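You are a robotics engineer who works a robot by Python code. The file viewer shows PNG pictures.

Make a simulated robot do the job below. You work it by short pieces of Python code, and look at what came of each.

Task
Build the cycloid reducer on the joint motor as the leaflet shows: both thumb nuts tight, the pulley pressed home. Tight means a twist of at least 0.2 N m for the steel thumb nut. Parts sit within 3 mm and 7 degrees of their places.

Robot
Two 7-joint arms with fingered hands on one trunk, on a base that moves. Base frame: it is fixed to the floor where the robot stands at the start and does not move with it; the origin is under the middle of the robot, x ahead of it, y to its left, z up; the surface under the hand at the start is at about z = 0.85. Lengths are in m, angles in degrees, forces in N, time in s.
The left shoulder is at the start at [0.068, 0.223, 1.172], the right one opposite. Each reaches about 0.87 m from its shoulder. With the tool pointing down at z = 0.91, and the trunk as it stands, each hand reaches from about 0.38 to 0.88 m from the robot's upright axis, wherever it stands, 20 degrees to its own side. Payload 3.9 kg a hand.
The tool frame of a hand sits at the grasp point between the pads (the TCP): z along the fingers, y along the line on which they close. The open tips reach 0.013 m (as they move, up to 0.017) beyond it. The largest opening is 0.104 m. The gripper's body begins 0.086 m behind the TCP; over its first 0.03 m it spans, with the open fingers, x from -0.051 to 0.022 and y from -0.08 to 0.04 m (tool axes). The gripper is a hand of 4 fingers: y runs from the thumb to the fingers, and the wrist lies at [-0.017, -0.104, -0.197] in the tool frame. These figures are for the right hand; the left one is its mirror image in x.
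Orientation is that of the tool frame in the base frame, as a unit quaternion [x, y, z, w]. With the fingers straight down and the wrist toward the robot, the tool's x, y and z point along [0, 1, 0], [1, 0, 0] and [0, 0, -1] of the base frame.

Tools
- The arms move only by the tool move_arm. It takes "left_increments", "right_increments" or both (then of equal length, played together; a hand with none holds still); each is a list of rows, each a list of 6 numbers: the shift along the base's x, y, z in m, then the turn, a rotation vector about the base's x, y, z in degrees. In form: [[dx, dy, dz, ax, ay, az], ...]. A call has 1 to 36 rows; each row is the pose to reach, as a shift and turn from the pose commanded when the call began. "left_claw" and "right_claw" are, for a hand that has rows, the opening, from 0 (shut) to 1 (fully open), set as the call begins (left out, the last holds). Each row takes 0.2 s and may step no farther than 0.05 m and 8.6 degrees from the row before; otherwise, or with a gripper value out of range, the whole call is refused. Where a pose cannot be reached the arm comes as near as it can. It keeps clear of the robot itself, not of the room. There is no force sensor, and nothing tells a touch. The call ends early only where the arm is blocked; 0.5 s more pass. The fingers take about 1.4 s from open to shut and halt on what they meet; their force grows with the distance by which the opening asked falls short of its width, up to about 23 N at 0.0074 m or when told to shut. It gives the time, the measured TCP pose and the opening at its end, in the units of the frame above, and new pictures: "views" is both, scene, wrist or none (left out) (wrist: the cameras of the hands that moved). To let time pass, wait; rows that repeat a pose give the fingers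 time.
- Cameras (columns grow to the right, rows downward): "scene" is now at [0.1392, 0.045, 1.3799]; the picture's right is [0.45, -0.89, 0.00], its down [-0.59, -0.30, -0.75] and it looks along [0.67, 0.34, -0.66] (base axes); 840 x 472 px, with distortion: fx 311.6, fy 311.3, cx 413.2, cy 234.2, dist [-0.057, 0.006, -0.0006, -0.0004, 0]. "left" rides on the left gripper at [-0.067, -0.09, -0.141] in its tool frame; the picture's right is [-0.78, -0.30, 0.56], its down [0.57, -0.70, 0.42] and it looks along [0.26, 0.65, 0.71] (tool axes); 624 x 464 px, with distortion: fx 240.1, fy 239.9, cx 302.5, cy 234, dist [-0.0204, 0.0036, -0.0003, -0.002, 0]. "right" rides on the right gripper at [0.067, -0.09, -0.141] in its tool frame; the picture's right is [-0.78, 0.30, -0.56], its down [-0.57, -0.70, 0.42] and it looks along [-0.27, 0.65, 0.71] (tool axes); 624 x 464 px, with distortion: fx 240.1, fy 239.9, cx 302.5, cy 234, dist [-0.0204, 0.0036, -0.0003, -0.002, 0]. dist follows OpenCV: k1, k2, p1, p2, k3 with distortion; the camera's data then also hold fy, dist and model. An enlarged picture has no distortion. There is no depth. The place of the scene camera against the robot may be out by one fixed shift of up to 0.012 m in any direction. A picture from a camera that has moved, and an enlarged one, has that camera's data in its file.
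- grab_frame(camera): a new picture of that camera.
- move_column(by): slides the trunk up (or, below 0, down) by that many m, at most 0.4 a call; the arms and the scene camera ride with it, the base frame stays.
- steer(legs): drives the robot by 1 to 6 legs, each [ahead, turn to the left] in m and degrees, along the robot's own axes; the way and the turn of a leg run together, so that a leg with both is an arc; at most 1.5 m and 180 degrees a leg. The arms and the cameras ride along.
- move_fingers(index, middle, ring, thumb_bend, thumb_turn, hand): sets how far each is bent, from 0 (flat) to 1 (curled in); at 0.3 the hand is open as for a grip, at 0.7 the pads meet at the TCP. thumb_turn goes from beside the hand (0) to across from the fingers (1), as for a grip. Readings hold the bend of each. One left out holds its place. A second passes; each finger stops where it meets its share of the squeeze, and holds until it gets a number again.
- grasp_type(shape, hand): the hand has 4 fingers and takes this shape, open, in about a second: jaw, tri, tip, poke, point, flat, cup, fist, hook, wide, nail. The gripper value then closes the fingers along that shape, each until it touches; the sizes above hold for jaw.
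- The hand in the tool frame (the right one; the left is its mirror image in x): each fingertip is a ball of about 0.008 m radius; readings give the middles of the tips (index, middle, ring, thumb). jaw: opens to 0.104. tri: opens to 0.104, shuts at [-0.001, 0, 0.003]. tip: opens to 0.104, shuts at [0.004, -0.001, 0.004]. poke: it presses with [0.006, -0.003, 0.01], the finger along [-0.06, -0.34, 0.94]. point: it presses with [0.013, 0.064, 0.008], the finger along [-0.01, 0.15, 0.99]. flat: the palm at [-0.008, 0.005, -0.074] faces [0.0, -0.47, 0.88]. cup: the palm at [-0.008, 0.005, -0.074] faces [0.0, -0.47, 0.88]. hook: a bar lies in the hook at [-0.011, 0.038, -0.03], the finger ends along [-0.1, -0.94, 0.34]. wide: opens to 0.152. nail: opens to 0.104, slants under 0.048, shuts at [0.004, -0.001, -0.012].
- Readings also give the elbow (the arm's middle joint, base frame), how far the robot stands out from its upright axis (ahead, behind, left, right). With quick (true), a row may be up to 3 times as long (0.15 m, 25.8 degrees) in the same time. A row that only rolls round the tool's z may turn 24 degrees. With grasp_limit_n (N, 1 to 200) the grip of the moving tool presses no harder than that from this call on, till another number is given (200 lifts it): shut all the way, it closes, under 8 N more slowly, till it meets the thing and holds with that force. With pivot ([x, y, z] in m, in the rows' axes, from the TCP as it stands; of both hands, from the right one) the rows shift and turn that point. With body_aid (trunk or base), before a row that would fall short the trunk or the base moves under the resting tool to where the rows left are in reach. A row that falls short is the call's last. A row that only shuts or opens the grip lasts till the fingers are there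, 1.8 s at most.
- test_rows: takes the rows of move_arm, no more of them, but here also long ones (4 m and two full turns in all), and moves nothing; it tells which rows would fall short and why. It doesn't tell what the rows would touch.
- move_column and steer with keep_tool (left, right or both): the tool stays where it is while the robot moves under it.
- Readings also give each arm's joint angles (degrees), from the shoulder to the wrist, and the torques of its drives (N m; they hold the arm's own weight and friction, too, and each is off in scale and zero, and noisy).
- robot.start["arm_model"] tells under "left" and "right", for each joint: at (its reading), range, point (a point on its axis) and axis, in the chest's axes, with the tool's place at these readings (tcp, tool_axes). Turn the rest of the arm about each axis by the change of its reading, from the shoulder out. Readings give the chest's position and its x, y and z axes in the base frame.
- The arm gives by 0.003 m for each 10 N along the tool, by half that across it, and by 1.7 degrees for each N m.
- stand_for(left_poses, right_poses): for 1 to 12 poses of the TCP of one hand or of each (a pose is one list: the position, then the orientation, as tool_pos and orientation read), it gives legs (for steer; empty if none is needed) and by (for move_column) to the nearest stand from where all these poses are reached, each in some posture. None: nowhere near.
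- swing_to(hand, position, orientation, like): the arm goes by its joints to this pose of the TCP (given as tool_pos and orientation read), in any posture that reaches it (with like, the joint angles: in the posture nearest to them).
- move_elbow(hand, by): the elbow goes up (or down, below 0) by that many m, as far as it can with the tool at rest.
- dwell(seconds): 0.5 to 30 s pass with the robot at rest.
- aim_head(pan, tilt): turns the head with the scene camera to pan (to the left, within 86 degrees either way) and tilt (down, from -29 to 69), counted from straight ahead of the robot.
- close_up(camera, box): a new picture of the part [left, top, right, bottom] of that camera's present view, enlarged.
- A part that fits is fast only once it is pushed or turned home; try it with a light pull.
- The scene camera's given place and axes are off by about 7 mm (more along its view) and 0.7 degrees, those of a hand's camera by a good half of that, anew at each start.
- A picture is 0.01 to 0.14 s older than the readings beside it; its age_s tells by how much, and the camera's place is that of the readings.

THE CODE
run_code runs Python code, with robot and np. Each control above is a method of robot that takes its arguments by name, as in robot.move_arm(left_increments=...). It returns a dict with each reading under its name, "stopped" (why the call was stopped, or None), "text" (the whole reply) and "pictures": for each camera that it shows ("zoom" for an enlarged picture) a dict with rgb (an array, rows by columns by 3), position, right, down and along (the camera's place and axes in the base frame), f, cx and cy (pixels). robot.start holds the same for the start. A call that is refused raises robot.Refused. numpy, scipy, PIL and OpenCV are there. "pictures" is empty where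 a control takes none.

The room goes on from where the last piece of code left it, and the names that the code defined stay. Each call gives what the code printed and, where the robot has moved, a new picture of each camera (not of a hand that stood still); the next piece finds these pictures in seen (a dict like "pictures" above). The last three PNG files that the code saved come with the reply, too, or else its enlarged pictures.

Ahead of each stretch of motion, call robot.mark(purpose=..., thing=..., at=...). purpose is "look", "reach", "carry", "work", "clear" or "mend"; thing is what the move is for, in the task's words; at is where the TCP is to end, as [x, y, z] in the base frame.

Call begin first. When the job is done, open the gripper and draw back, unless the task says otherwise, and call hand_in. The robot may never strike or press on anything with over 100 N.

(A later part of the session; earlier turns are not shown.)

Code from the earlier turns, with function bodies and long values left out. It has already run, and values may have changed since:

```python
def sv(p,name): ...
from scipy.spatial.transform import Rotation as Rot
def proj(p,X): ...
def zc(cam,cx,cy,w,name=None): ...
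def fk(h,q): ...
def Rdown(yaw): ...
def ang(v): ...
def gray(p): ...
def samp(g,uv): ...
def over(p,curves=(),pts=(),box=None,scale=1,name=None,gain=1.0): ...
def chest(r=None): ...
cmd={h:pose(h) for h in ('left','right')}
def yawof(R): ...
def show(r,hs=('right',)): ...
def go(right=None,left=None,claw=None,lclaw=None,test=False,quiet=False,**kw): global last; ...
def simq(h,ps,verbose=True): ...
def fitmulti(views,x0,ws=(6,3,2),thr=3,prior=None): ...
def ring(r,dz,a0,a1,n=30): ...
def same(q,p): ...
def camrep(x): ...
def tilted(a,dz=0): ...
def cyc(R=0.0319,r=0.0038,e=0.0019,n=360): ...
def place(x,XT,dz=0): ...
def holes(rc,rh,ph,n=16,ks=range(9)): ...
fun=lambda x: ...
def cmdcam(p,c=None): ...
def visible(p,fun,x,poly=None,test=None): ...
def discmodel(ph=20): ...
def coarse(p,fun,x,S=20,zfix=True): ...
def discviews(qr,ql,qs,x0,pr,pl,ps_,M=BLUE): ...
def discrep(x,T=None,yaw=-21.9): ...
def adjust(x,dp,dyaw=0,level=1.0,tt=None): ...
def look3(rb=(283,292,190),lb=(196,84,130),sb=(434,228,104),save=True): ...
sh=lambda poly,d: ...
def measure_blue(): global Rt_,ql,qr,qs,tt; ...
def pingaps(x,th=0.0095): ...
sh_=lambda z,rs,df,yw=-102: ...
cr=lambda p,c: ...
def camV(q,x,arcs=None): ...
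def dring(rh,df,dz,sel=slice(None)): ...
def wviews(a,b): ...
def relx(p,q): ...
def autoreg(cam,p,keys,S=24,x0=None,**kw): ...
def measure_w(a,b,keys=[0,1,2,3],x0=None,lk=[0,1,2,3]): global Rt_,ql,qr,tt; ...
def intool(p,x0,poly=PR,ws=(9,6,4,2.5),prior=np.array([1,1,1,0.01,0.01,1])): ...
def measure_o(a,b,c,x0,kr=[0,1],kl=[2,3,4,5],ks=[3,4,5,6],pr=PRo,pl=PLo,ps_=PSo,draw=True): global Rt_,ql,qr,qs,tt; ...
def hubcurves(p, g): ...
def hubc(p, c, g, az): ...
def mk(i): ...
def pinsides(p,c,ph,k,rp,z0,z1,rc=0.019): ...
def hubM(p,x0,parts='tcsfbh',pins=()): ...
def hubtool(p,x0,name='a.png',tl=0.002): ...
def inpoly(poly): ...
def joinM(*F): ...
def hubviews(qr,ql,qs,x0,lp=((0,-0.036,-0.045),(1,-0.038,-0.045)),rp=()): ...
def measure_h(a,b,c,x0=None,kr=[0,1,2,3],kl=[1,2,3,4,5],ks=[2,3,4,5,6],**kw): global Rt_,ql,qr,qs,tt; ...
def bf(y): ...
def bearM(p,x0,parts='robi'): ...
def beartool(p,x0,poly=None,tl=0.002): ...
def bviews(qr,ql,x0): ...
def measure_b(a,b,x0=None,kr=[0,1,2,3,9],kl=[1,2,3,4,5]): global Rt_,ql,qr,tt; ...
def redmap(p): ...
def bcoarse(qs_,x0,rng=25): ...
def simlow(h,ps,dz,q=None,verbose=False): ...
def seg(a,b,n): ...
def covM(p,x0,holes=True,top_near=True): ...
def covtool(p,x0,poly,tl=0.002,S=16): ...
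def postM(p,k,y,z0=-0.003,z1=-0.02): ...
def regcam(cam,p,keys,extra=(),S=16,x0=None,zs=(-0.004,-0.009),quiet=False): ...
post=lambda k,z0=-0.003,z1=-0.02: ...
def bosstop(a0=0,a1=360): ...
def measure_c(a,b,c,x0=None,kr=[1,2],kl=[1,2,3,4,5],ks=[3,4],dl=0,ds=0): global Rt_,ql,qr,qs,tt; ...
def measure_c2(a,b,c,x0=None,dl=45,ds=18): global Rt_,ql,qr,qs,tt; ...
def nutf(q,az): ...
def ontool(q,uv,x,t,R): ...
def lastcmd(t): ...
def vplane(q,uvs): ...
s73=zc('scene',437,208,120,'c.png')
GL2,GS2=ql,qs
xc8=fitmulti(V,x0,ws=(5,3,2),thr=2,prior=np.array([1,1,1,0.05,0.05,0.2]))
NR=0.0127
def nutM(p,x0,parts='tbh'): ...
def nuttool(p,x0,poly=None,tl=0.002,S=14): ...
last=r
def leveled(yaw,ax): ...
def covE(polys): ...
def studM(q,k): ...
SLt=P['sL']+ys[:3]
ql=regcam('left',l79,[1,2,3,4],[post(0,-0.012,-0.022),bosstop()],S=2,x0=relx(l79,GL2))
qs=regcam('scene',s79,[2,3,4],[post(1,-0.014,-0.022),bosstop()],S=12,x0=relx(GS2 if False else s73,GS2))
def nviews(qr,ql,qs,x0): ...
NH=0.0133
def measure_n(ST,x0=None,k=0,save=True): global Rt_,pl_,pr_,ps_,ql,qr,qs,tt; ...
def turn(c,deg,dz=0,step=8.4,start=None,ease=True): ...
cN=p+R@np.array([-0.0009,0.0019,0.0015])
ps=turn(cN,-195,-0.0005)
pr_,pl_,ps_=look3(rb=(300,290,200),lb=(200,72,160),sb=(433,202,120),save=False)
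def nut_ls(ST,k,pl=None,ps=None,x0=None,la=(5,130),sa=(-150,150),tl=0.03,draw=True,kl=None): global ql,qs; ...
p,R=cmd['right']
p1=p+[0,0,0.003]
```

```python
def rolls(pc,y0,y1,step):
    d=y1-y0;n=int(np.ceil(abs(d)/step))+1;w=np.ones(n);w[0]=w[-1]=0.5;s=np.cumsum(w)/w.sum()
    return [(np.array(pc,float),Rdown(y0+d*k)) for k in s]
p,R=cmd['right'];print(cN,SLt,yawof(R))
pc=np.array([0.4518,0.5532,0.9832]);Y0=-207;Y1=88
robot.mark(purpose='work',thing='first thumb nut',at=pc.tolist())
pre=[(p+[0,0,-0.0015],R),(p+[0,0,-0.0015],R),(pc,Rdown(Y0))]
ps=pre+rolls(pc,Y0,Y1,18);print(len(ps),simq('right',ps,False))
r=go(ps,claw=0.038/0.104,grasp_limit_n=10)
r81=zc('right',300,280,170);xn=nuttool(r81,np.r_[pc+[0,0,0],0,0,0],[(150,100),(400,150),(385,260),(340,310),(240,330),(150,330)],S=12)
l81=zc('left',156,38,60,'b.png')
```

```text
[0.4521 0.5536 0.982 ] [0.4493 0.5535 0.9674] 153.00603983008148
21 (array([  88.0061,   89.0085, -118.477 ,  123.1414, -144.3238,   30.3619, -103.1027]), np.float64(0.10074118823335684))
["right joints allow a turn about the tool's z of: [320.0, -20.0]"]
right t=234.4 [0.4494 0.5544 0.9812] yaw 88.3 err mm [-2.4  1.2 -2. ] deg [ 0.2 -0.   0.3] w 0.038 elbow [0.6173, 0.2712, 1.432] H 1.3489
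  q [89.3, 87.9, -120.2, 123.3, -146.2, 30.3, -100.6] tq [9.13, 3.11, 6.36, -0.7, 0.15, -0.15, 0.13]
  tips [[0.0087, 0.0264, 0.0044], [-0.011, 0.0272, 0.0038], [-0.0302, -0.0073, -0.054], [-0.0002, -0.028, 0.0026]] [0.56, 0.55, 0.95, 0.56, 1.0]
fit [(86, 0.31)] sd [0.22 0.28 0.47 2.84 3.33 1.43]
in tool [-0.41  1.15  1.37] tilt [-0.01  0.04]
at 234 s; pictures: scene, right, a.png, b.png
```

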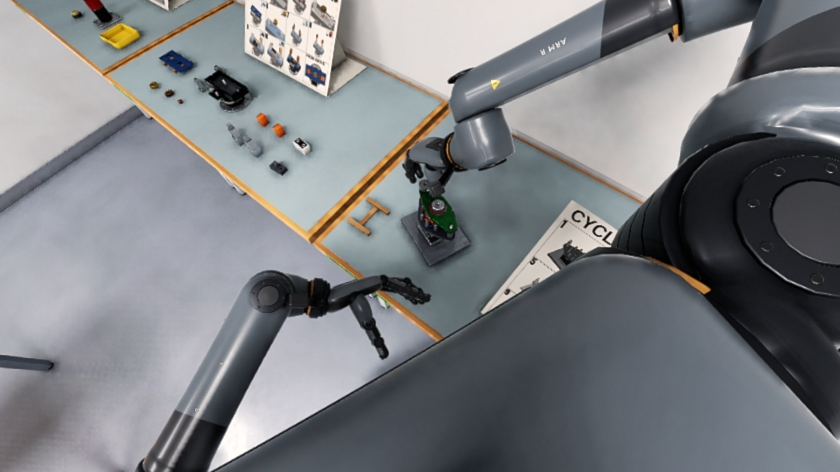

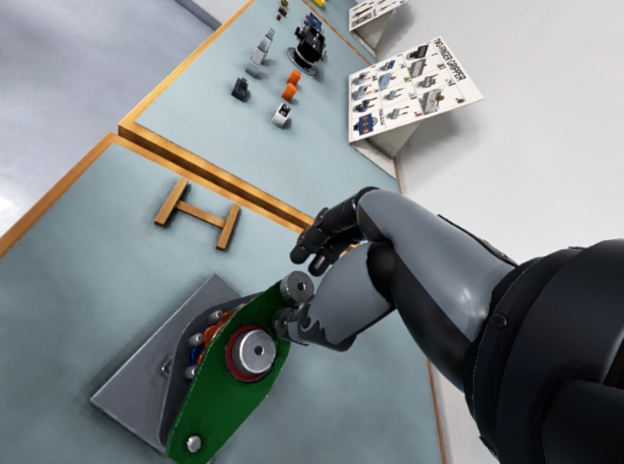

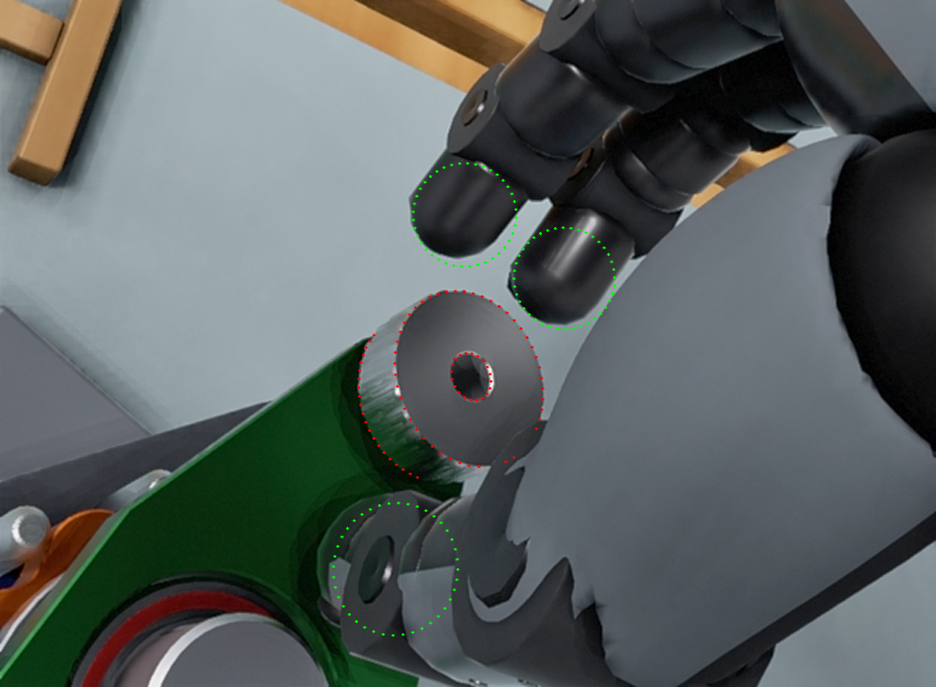

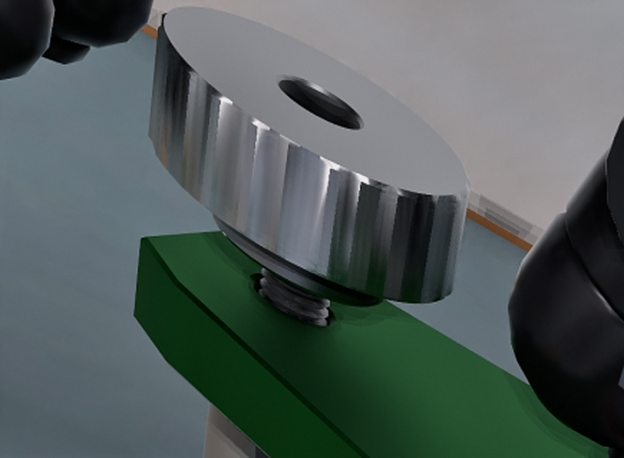

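```python
def nutz(ST,z0,la=(-180,180),lb=(-75,75),name='b.png',rng=(-0.003,0.001)):
    pl=zc('left',200,72,160);q=regcam('left',pl,[1,2,3,4],[post(0,-0.012,-0.022)],S=3,x0=relx(pl,GL2),quiet=True)
    u=proj(dict(q,f=240.1,cx=302.5,cy=234),ST+[0,0,0.003]);zl=same(q,zc('left',u[0]+2,u[1],62));al=ang(q['position']-ST)
    M=joinM(ring(NR,0,al+la[0],al+la[1],50),ring(NR,-0.0098,al+lb[0],al+lb[1],24));g=gray(zl)**0.6;best=None
    for dz in np.arange(rng[0],rng[1],0.0001):
        x=np.r_[ST+[0,0,z0+dz],0,0,0];X,T=M(x);uv=proj(zl,X);t=proj(zl,X+T*1e-4)-uv;t/=np.linalg.norm(t,axis=1)[:,None];nr=np.stack([-t[:,1],t[:,0]],1)*2.5
        s=np.sqrt(np.abs(samp(g,uv+nr)-samp(g,uv-nr))).sum()
        if best is None or s>best[0]:best=(s,x)
    x=fitmulti([(zl,M)],best[1],ws=(5,3),thr=2,prior=np.array([2e-5,5e-4,1,1e-3,1e-3,1e-3]))
    over(zl,[M(x)[0]],name=name,gain=1.4,scale=1.3);print('nut top over stud %.2f  gap %.2f'%((x[2]-ST[2])*1000,(x[2]-NH-xc8[2])*1000));return x[2]-ST[2]
zN=nutz(SLt,0.0131)
pc=pc+Rdown(88)@np.array([0.0,0.0004,0.0009]);print(pc)
robot.mark(purpose='work',thing='first thumb nut',at=pc.tolist())
r=go([(pc,Rdown(Y1))]*2,claw=0.0,grasp_limit_n=10)
pc2=pc+[0,0,-0.0005];ps=[(pc2,Rdown(Y1))]+rolls(pc2,Y1,Y0,15)
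r=go(ps)
zN2=nutz(SLt,zN,la=(-5,125),lb=(-5,70),name='c.png',rng=(-0.005,0.001))
```

```text
fit [(74, 0.43)] sd [0.03 0.04 0.02 1.48 2.07 1.43]
nut top over stud 13.01  gap 4.97
[0.4518 0.5536 0.9823]
["right joints allow a turn about the tool's z of: [320.0, -20.0]"]
right t=236.1 [0.4497 0.5547 0.9799] yaw 88.1 err mm [-2.1  1.1 -2.4] deg [0.1 0.1 0.1] w 0.0208 elbow [0.612, 0.274, 1.4297] H 1.349
  q [88.9, 87.7, -120.0, 123.0, -146.5, 30.4, -100.1] tq [9.37, 4.03, 6.58, -0.59, 0.02, -0.14, 0.17]
  tips [[0.0083, 0.0164, 0.0038], [-0.0112, 0.0148, 0.0025], [-0.0302, -0.0068, -0.057], [-0.0007, -0.0198, 0.0033]] [0.64, 0.65, 0.97, 0.61, 1.0]
["right joints allow a turn about the tool's z of: [30.0, -320.0]"]
right t=241.0 [0.4493 0.5546 0.9802] yaw 153.1 err mm [-2.5  1.  -1.6] deg [ 0.1 -0.1  0.1] w 0.0166 elbow [0.6282, 0.229, 1.34] H 1.3474
  q [39.8, 86.3, -73.5, 100.2, -49.3, 38.9, 96.5] tq [9.96, 10.25, 8.81, -1.0, 1.0, -0.3, -0.01]
  tips [[0.0083, 0.0164, 0.0038], [-0.0118, 0.0135, 0.0044], [-0.0298, -0.005, -0.0644], [-0.0007, -0.0198, 0.0033]] [0.64, 0.65, 1.0, 0.62, 1.0]
fit [(73, 0.32)] sd [0.03 0.04 0.06 5.92 1.66 1.43]
nut top over stud 11.96  gap 3.92
at 241 s; pictures: scene, right, b.png, c.png
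```

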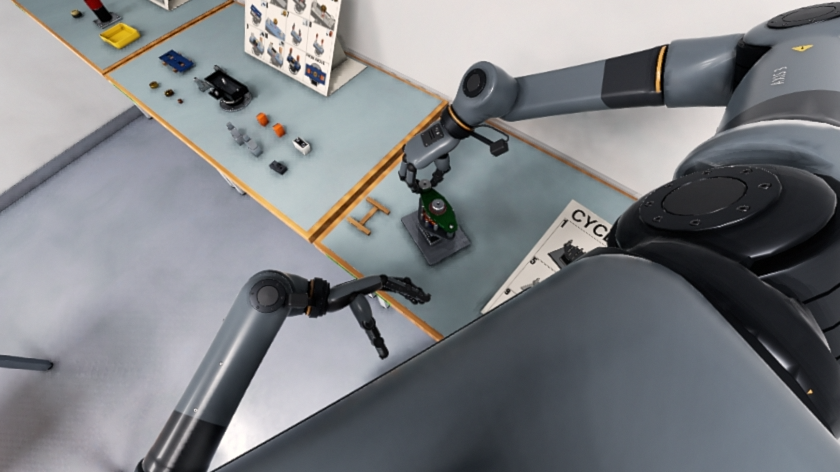

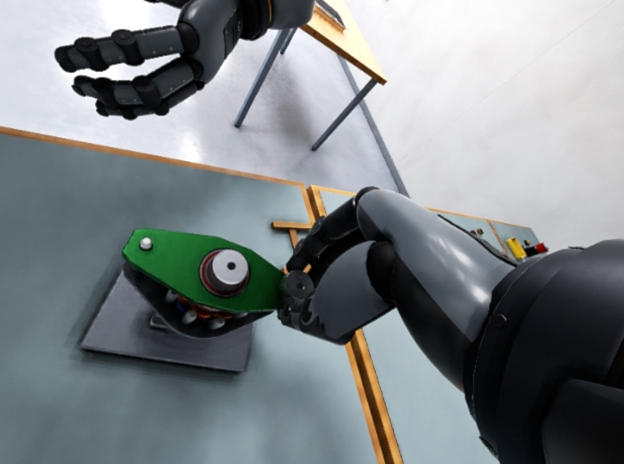

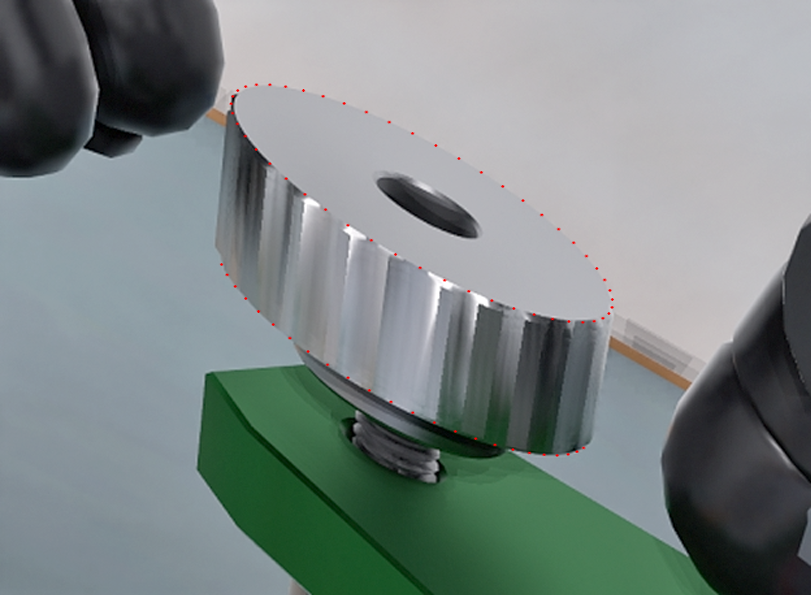

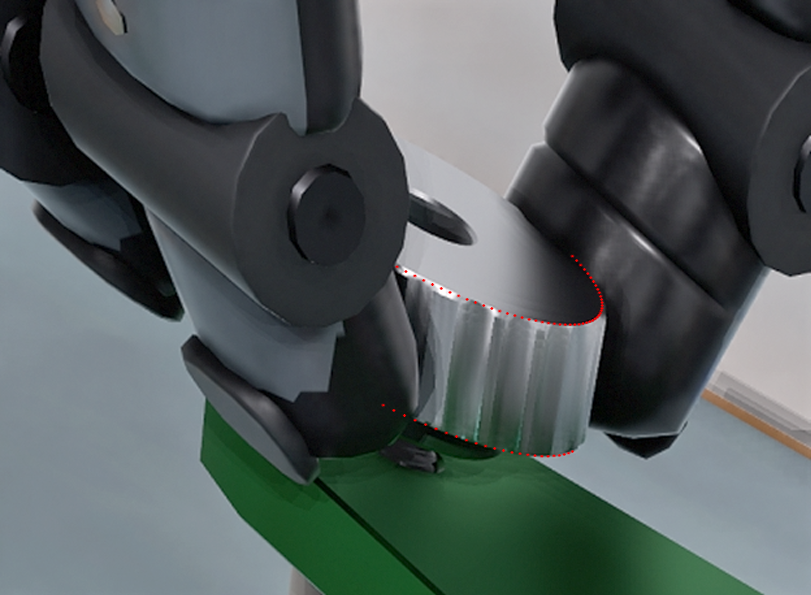

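```python
def cycle(ST,cxy,zN,dzt=0.0008,lim=10,opn=0.034,y1=None,y0=None,turn_=True,off=0.0026):
    """open, wind back, measure, grip, turn"""
    y1=Y1 if y1 is None else y1;y0=Y0 if y0 is None else y0
    p,R=cmd['right'];ycur=cycle.y
    pc=np.r_[cxy,ST[2]+zN+dzt+off]
    robot.mark(purpose='work',thing=cycle.thing,at=pc.tolist())
    r=go([(p,R),(pc,Rdown(ycur))]+rolls(pc,ycur,y1,19),claw=opn/0.104,grasp_limit_n=lim,quiet=True);cycle.y=y1
    z=cycle.meas(ST,zN)
    if not turn_:return z
    r=go([(pc,Rdown(y1))],claw=0.0,quiet=True)
    pc2=pc+[0,0,z-zN-0.0004];r=go([(pc2,Rdown(y1))]+rolls(pc2,y1,y0,16));cycle.y=y0
    return z
cycle.y=Y0;cycle.thing='first thumb nut';cycle.meas=lambda ST,z:nutz(ST,z,rng=(-0.0015,0.0012))
cL=np.array([0.4518,0.5533])
z1=cycle(SLt,cL,zN2);z2=cycle(SLt,cL,z1-0.0009,turn_=False);l82=zc('left',185,60,130,'a.png')
```

```text
["right joints allow a turn about the tool's z of: [320.0, -20.0]"]
fit [(74, 0.44)] sd [0.03 0.04 0.02 1.31 2.26 1.43]
nut top over stud 12.19  gap 4.15
["right joints allow a turn about the tool's z of: [320.0, -20.0]"]
["right joints allow a turn about the tool's z of: [30.0, -320.0]"]
right t=252.0 [0.4508 0.5542 0.9813] yaw 152.8 err mm [-1.   0.9 -1.2] deg [-0.3  0.2 -0.2] w 0.0151 elbow [0.6299, 0.2281, 1.3314] H 1.3503
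  q [35.8, 85.1, -68.3, 99.2, -51.8, 40.8, 98.3] tq [11.03, 11.64, 9.97, -0.43, 1.29, -0.57, 0.02]
  tips [[0.0079, 0.0158, 0.0041], [-0.0107, 0.0149, 0.004], [-0.0296, -0.0051, -0.064], [-0.0001, -0.0195, 0.0029]] [0.63, 0.65, 1.0, 0.63, 1.0]
["right joints allow a turn about the tool's z of: [320.0, -20.0]"]
fit [(74, 0.48)] sd [0.03 0.06 0.02 1.31 2.2  1.43]
nut top over stud 11.36  gap 3.32
at 257 s; pictures: scene, right, b.png, a.png
```

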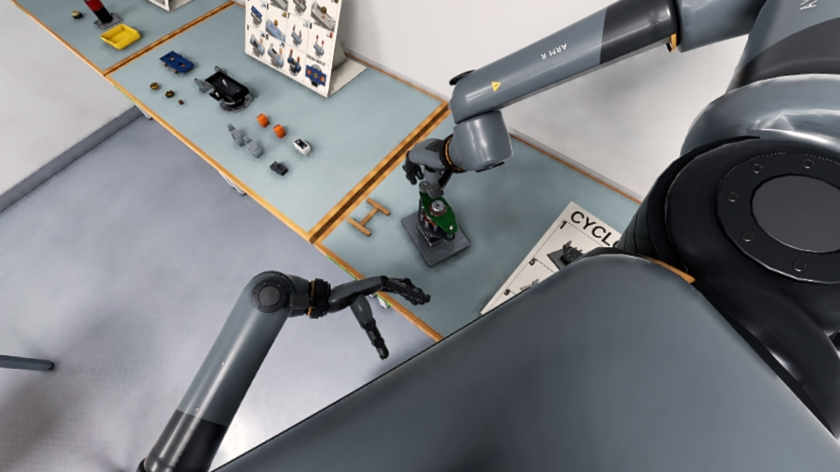

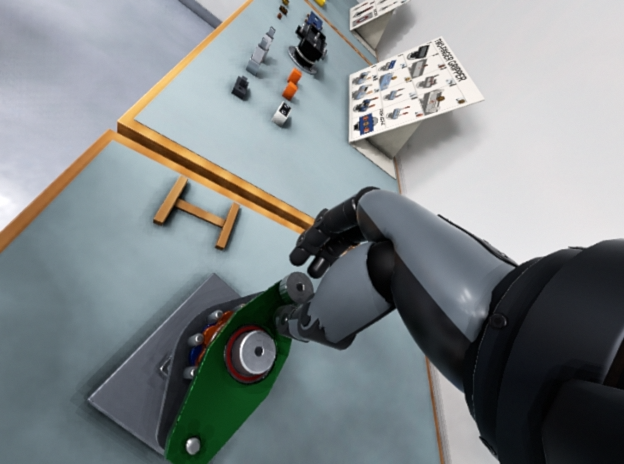

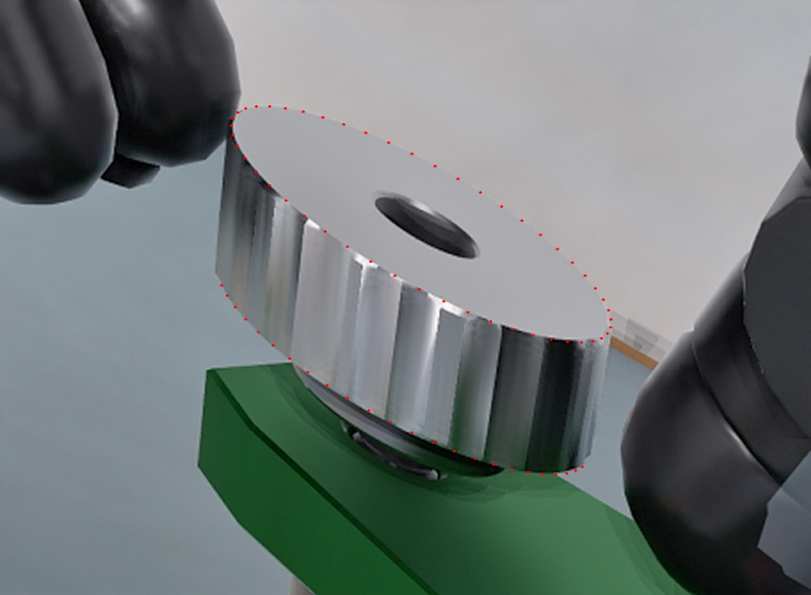

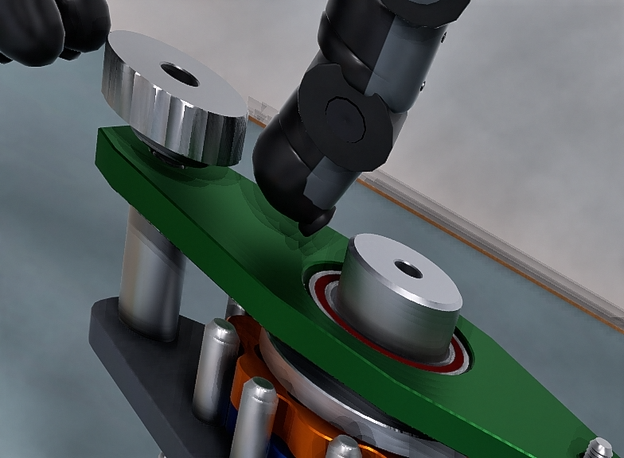

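```python
def stroke(dz=-0.0008,y1=None,y0=None,step=16):
    y1=cycle.y;y0=Y0 if y0 is None else y0;pc=cmd['right'][0]
    robot.mark(purpose='work',thing=cycle.thing,at=pc.tolist())
    go([(pc,Rdown(y1))],claw=0.0,quiet=True);pc2=pc+[0,0,dz]
    r=go([(pc2,Rdown(y1))]+rolls(pc2,y1,y0,step),quiet=True);cycle.y=y0;print('  end tq',r['right_joint torques'],'w',r['right_grip_width'])
z=z2
for i in range(3):
    stroke();z=cycle(SLt,cL,z-0.00082,turn_=False,dzt=0.0008 if i<1 else 0.0014 if i<2 else 0.0018)
    if z-NH+SLt[2]-xc8[2]<0.0012:break
l82=zc('left',185,60,130,'a.png');show(last)
```

```text
["right joints allow a turn about the tool's z of: [320.0, -20.0]"]
["right joints allow a turn about the tool's z of: [30.0, -320.0]"]
  end tq [8.85, 10.97, 7.56, 0.79, 0.94, 0.28, 0.05] w 0.0173
["right joints allow a turn about the tool's z of: [320.0, -20.0]"]
fit [(74, 0.58)] sd [0.03 0.05 0.03 1.67 2.56 1.43]
nut top over stud 10.54  gap 2.50
["right joints allow a turn about the tool's z of: [320.0, -20.0]"]
["right joints allow a turn about the tool's z of: [30.0, -320.0]"]
  end tq [9.82, 10.8, 8.28, -0.35, 1.05, -0.29, -0.05] w 0.0187
["right joints allow a turn about the tool's z of: [320.0, -20.0]"]
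fit [(74, 0.63)] sd [0.03 0.05 0.03 1.35 2.85 1.43]
nut top over stud 9.77  gap 1.73
["right joints allow a turn about the tool's z of: [320.0, -20.0]"]
["right joints allow a turn about the tool's z of: [30.0, -310.0]"]
  end tq [10.17, 11.37, 8.54, -0.62, 0.96, -0.57, 0.03] w 0.0175
["right joints allow a turn about the tool's z of: [320.0, -20.0]"]
fit [(74, 0.55)] sd [0.03 0.04 0.03 1.29 2.46 1.43]
nut top over stud 8.95  gap 0.90
right t=290.3 [0.4519 0.555  0.9787] yaw 88.2 err mm [ 0.1  1.7 -2. ] deg [-0.  -0.3  0.2] w 0.0333 elbow [0.62, 0.2558, 1.4115] H 1.3478
  q [80.1, 90.4, -109.9, 123.0, -142.6, 31.6, -107.6] tq [9.09, 4.22, 6.62, -0.83, 0.27, -0.21, 0.17]
  tips [[0.0094, 0.0251, 0.0042], [-0.0113, 0.0253, 0.0047], [-0.0305, -0.007, -0.0528], [0.0005, -0.0259, 0.0026]] [0.57, 0.57, 0.95, 0.57, 1.0]
at 290 s; pictures: scene, b.png, a.png
```

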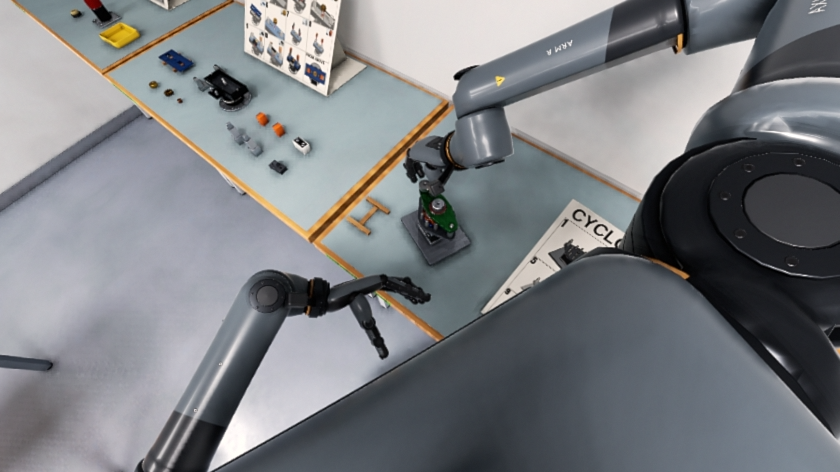

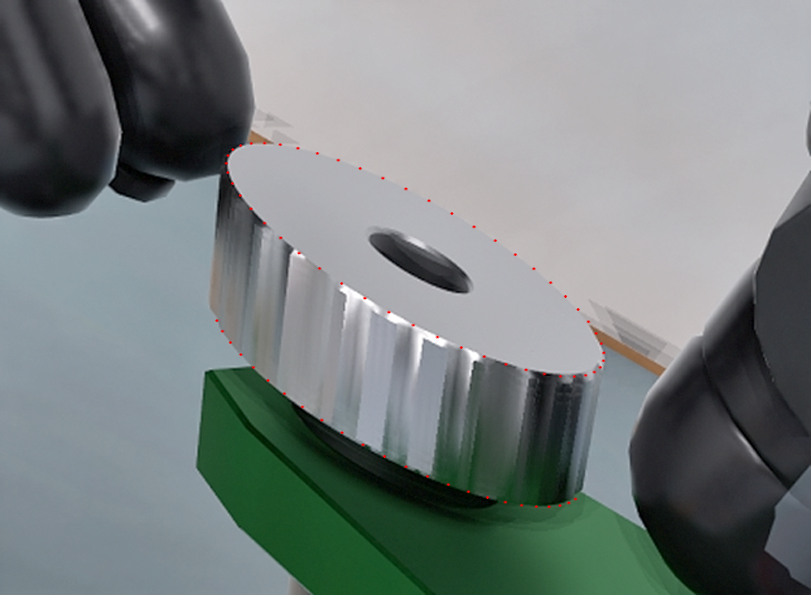

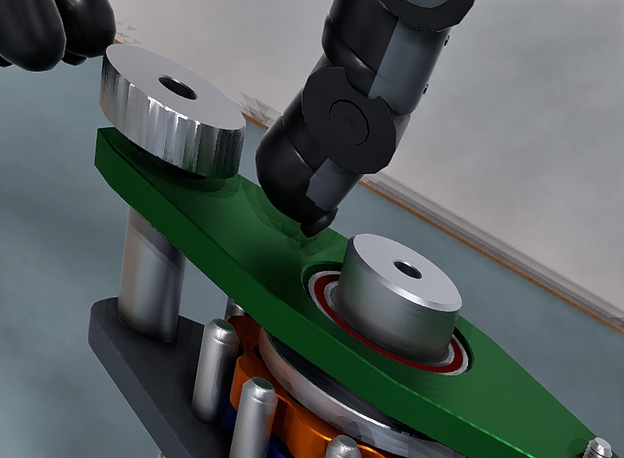

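```python
def tq(n=4):
    T=[last['right_joint torques']]
    for i in range(n-1):
        rr=robot.grab_frame(camera='right')
        if 'right_joint torques' in rr:T.append(rr['right_joint torques'])
    return np.array(T)
def part(y0,step=14,dz=0):
    pc=cmd['right'][0]+[0,0,dz];robot.mark(purpose='work',thing=cycle.thing,at=pc.tolist())
    ps=([(pc,Rdown(cycle.y))] if dz else [])+rolls(pc,cycle.y,y0,step)
    r=go(ps);cycle.y=y0;T=tq();print(' mean tq',T.mean(0).round(2),len(T));return r
pc=cmd['right'][0];robot.mark(purpose='work',thing=cycle.thing,at=pc.tolist())
r=go([(pc,Rdown(88))],claw=0.0,grasp_limit_n=14);print(tq().mean(0))
part(-62,dz=-0.0006)
z3=nutz(SLt,z-0.0004,rng=(-0.001,0.001));r83=zc('right',300,280,130,'a.png')
```

```text
["right joints allow a turn about the tool's z of: [320.0, -20.0]"]
right t=291.4 [0.452  0.5555 0.9791] yaw 88.1 err mm [ 0.2  2.2 -1.6] deg [-0.  -0.3  0.1] w 0.0184 elbow [0.6201, 0.26, 1.4147] H 1.3478
  q [80.1, 90.3, -109.8, 122.9, -142.5, 31.7, -107.4] tq [9.1, 4.93, 5.42, 0.22, 0.54, -0.12, 0.01]
  tips [[0.0079, 0.0168, 0.0038], [-0.0108, 0.0119, 0.0058], [-0.0305, -0.007, -0.0528], [0.0001, -0.0229, 0.0031]] [0.63, 0.66, 0.95, 0.6, 1.0]
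[ 9.1   4.93  5.42  0.22  0.54 -0.12  0.01]
["right joints allow a turn about the tool's z of: [170.0, -160.0]"]
right t=294.6 [0.448  0.5528 0.9782] yaw -61.9 err mm [-3.8 -0.5 -1.9] deg [-0.3 -0.3  0.1] w 0.0143 elbow [0.5679, 0.3794, 1.3048] H 1.3471
  q [63.4, 56.8, -81.3, 84.7, -95.7, 105.2, 1.4] tq [16.03, 7.6, 8.68, -1.26, -0.01, -0.12, 0.11]
  tips [[0.008, 0.0163, 0.0046], [-0.0111, 0.0124, 0.0042], [-0.0294, -0.004, -0.0636], [-0.0003, -0.0188, 0.0032]] [0.63, 0.67, 1.0, 0.62, 1.0]
 mean tq [16.03  7.6   8.68 -1.26 -0.01 -0.12  0.11] 1
fit [(70, 0.62)] sd [0.03 0.06 0.03 2.51 1.27 1.43]
nut top over stud 8.53  gap 0.49
at 295 s; pictures: scene, right, b.png, a.png
```

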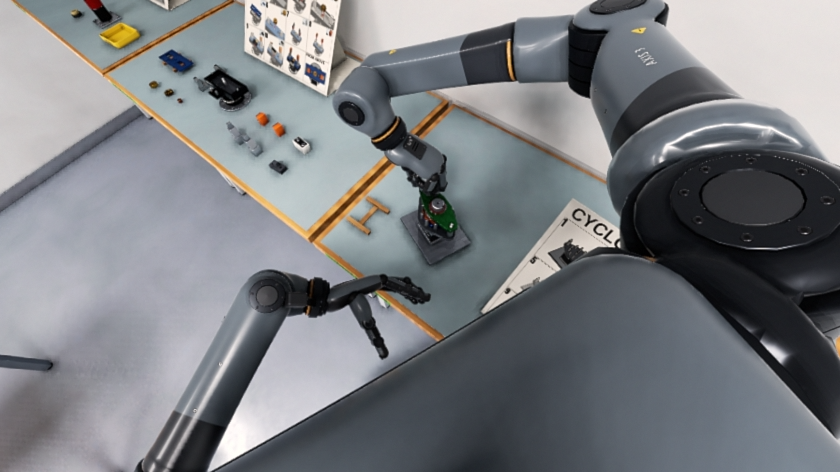

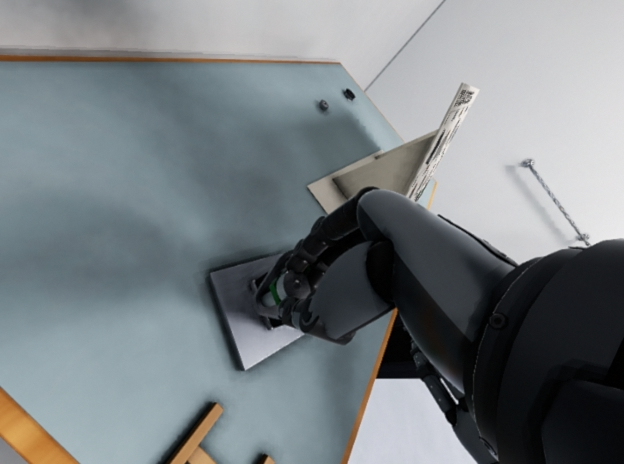

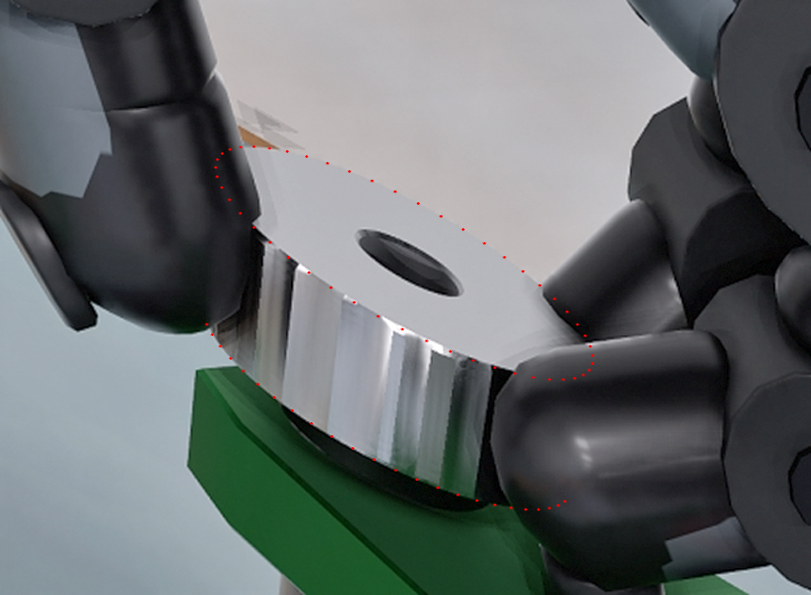

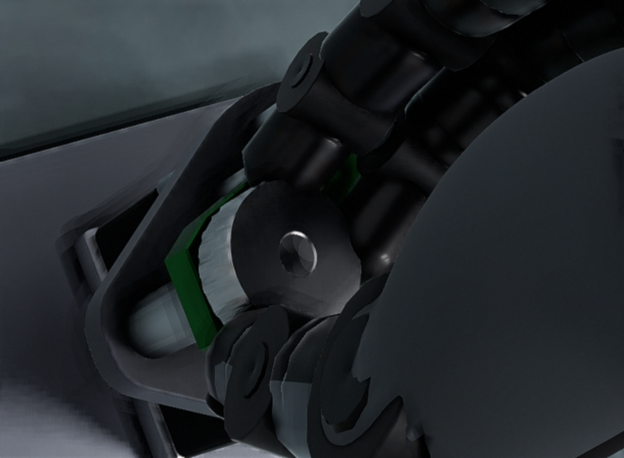

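```python
part(-207,dz=-0.0005)
z4=nutz(SLt,z3-0.0004,la=(-5,125),lb=(-5,70),rng=(-0.001,0.001));r84=zc('right',300,280,130);over(r84,name='a.png',gain=1.5)
```

```text
["right joints allow a turn about the tool's z of: [30.0, -310.0]"]
right t=297.7 [0.4473 0.5533 0.9778] yaw 153.3 err mm [-4.5  0.  -1.8] deg [-0.1  0.5  0.3] w 0.0156 elbow [0.6277, 0.2179, 1.3131] H 1.3471
  q [29.3, 83.3, -59.5, 98.7, -55.8, 43.6, 100.1] tq [10.69, 12.22, 9.66, -1.22, 1.06, -1.14, -0.07]
  tips [[0.0082, 0.0129, 0.0038], [-0.0105, 0.0139, 0.0052], [-0.0294, -0.004, -0.0636], [0.0042, -0.0204, 0.0025]] [0.67, 0.65, 1.0, 0.61, 0.99]
 mean tq [10.69 12.22  9.66 -1.22  1.06 -1.14 -0.07] 1
fit [(69, 0.4)] sd [0.03 0.04 0.05 5.74 1.37 1.43]
nut top over stud 8.25  gap 0.21
at 298 s; pictures: scene, right, b.png, a.png
```

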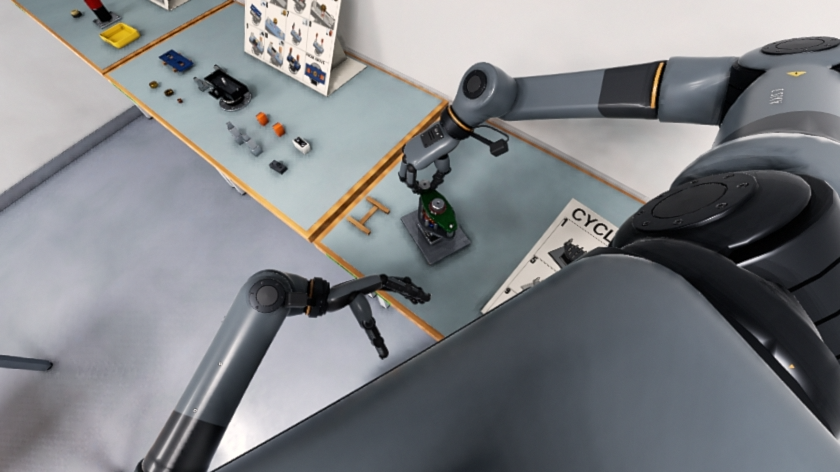

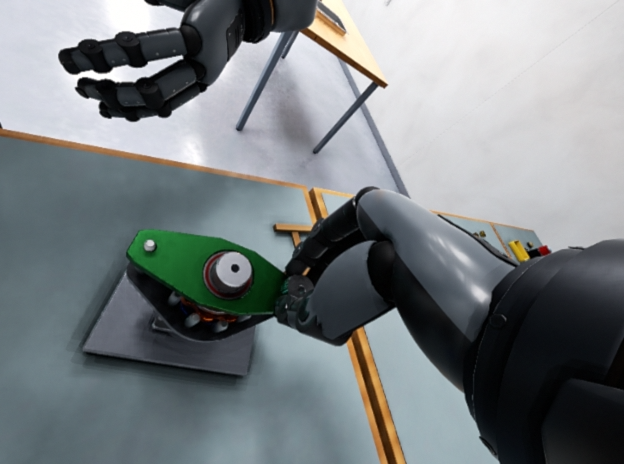

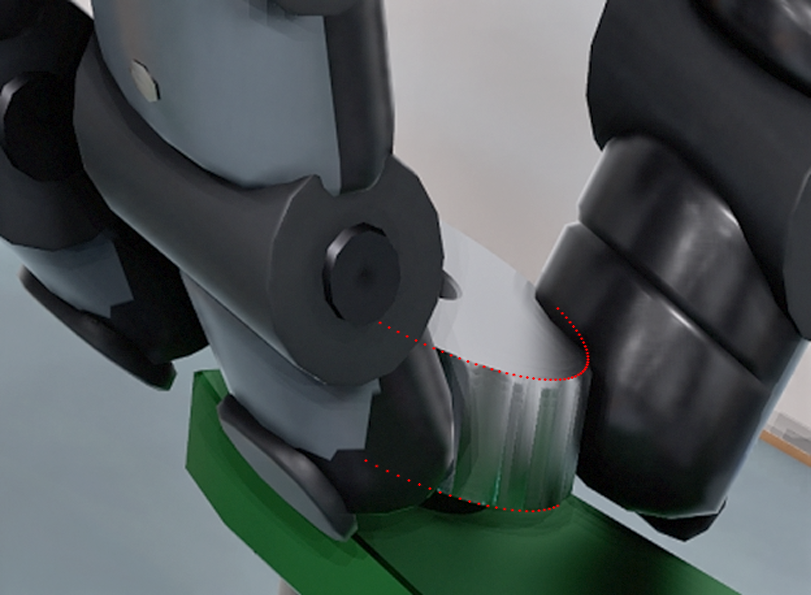

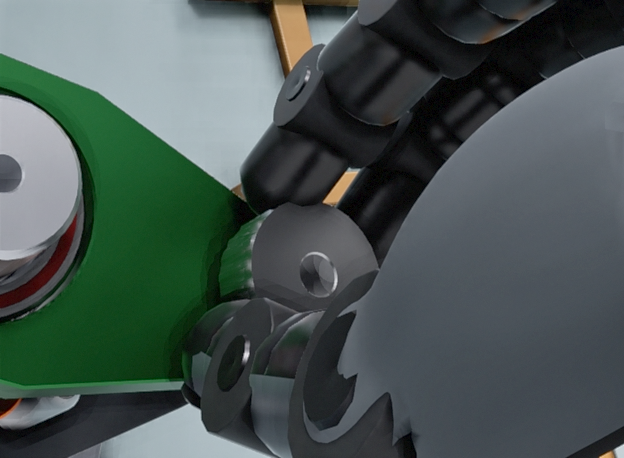

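```python
def samples(n):
    global last
    T=[last['right_joint torques']]
    for i in range(n-1):
        last=robot.dwell(seconds=0.5);T.append(last['right_joint torques'])
    return np.array(T)
def jac(c):
    C,Rb=chest();q=np.array(last['right_joint angles']);p0,R0=fk('right',q)[:2];J=np.zeros((6,7));cl=R0.T@(Rb.T@(c-C)-p0)
    for i in range(7):
        d=q.copy();d[i]+=0.01;p1,R1=fk('right',d)[:2]
        J[:3,i]=Rb@((p1+R1@cl)-(p0+R0@cl))/np.radians(0.01);J[3:,i]=Rb@Rot.from_matrix(R1@R0.T).as_rotvec()/np.radians(0.01)
    return J
SIG=np.array([0.35,0.4,0.35,0.35,0.09,0.09,0.05])
def wrench(TL,TU,c):
    J=jac(c);d=TL.mean(0)-TU.mean(0);s=SIG*np.sqrt(1/len(TL)+1/len(TU));A=J.T/s[:,None]
    Pm=np.diag([1/15.,1/15.,1/15.,1/0.1,1/0.1,1/3.]);A2=np.vstack([A,Pm]);w=np.linalg.lstsq(A2,np.r_[d/s,np.zeros(6)],rcond=None)[0];sd=np.sqrt(np.diag(np.linalg.inv(A2.T@A2)))
    print('dtq',d.round(2),'\nforce',w[:3].round(1),'moment',w[3:].round(3),'sd',sd.round(2),'res',((J.T@w-d)/s).round(1));return w
TL=samples(4);print(TL)
p,R=cmd['right'];robot.mark(purpose='work',thing='first thumb nut',at=p.tolist())
r=go([(p,R)],claw=0.036/0.104);TU=samples(4);print(TU)
w=wrench(TL,TU,SLt+[0,0,0.004])
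z5=nutz(SLt,z4,la=(-5,125),lb=(-5,70),rng=(-0.001,0.001))
```

```text
[[10.69 12.22  9.66 -1.22  1.06 -1.14 -0.07]
 [10.95 11.8   9.59 -1.33  0.91 -1.26 -0.03]
 [11.1  12.4   9.97 -1.32  0.94 -1.34 -0.1 ]
 [10.7  12.17 10.11 -1.44  0.99 -1.52 -0.08]]
["right joints allow a turn about the tool's z of: [30.0, -310.0]"]
right t=300.7 [0.4496 0.5562 0.9768] yaw 153.2 err mm [-2.2  2.9 -2.8] deg [0.1 0.3 0.2] w 0.0378 elbow [0.6264, 0.2202, 1.3119] H 1.3461
  q [29.3, 83.3, -59.5, 98.5, -55.8, 43.4, 100.1] tq [9.05, 10.46, 8.23, 0.26, 1.05, 0.03, 0.1]
  tips [[0.0086, 0.0263, 0.0039], [-0.0114, 0.0263, 0.0041], [-0.0299, -0.0064, -0.0551], [-0.0003, -0.0268, 0.0027]] [0.56, 0.56, 0.95, 0.55, 1.0]
[[ 9.05 10.46  8.23  0.26  1.05  0.03  0.1 ]
 [ 9.73 10.69  7.71  0.37  1.01  0.01  0.06]
 [ 9.26 10.36  8.15 -0.3   1.09  0.03  0.12]
 [ 8.99 10.71  8.    0.48  1.07  0.08  0.1 ]]
dtq [ 1.6   1.59  1.81 -1.53 -0.08 -1.35 -0.16] 
force [2.8 4.5 0. ] moment [ 0.091 -0.035 -0.143] sd [0.43 0.53 0.54 0.09 0.09 0.06] res [ 0.8 -1.5  0.2 -1.9 -0.   0.8  0.2]
fit [(73, 0.36)] sd [0.03 0.03 0.05 5.62 1.51 1.43]
nut top over stud 8.31  gap 0.27
at 302 s; pictures: scene, right, b.png
```

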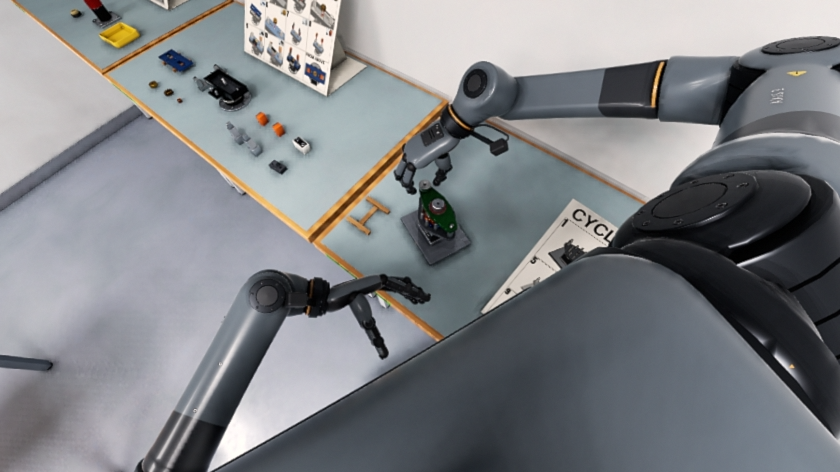

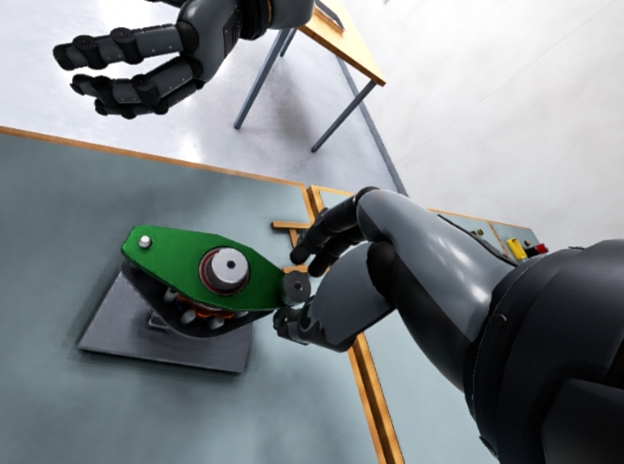

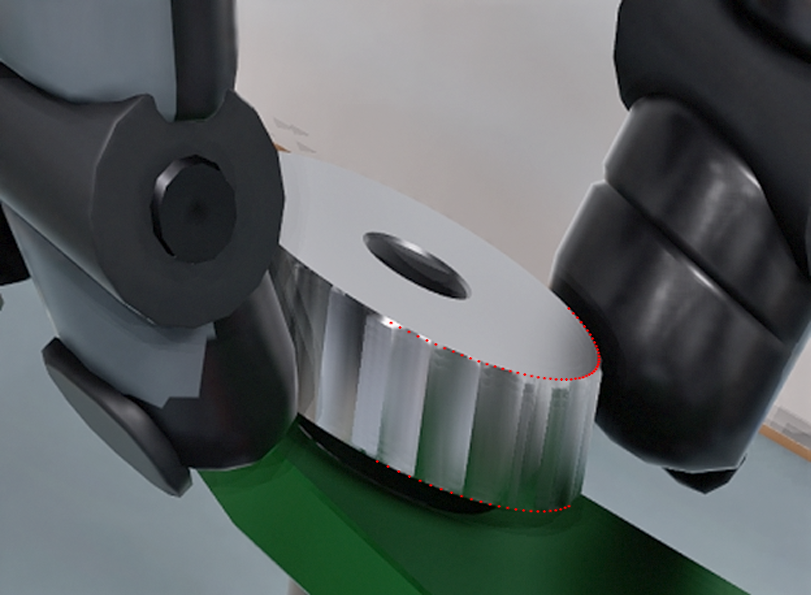

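```python
p,R=cmd['right'];pc=p+np.array([0.0,-0.0015,-0.0003])
robot.mark(purpose='work',thing='first thumb nut',at=pc.tolist())
r=go([(pc,Rdown(-207))]+rolls(pc,-207,-137,16));cycle.y=-137
NP2=[(150,100),(400,150),(385,260),(340,310),(240,330),(150,330)]
r85=zc('right',300,280,170);xn=nuttool(r85,np.r_[pc+[0,0,-0.001],0,0,0],NP2,S=12)
l85=zc('left',160,42,70,'b.png');s85=zc('scene',426,190,70,'c.png')
```

```text
["right joints allow a turn about the tool's z of: [100.0, -240.0]"]
right t=304.1 [0.4512 0.5535 0.9761] yaw -136.9 err mm [-0.6  1.7 -3.2] deg [0.2 0.1 0.1] w 0.0378 elbow [0.597, 0.3192, 1.2782] H 1.3461
  q [47.7, 64.3, -66.7, 77.2, -68.5, 90.0, 50.9] tq [13.37, 8.32, 7.27, 0.28, 1.14, 0.57, 0.16]
  tips [[0.0086, 0.0263, 0.0039], [-0.0114, 0.0263, 0.0041], [-0.0296, -0.0072, -0.0542], [-0.0003, -0.0268, 0.0027]] [0.57, 0.56, 0.95, 0.55, 1.0]
fit [(87, 0.36)] sd [0.35 0.07 0.47 2.81 2.83 1.43]
in tool [-0.37  0.85  0.86] tilt [ 0.01 -0.01]
at 304 s; pictures: scene, right, a.png, b.png, c.png
```

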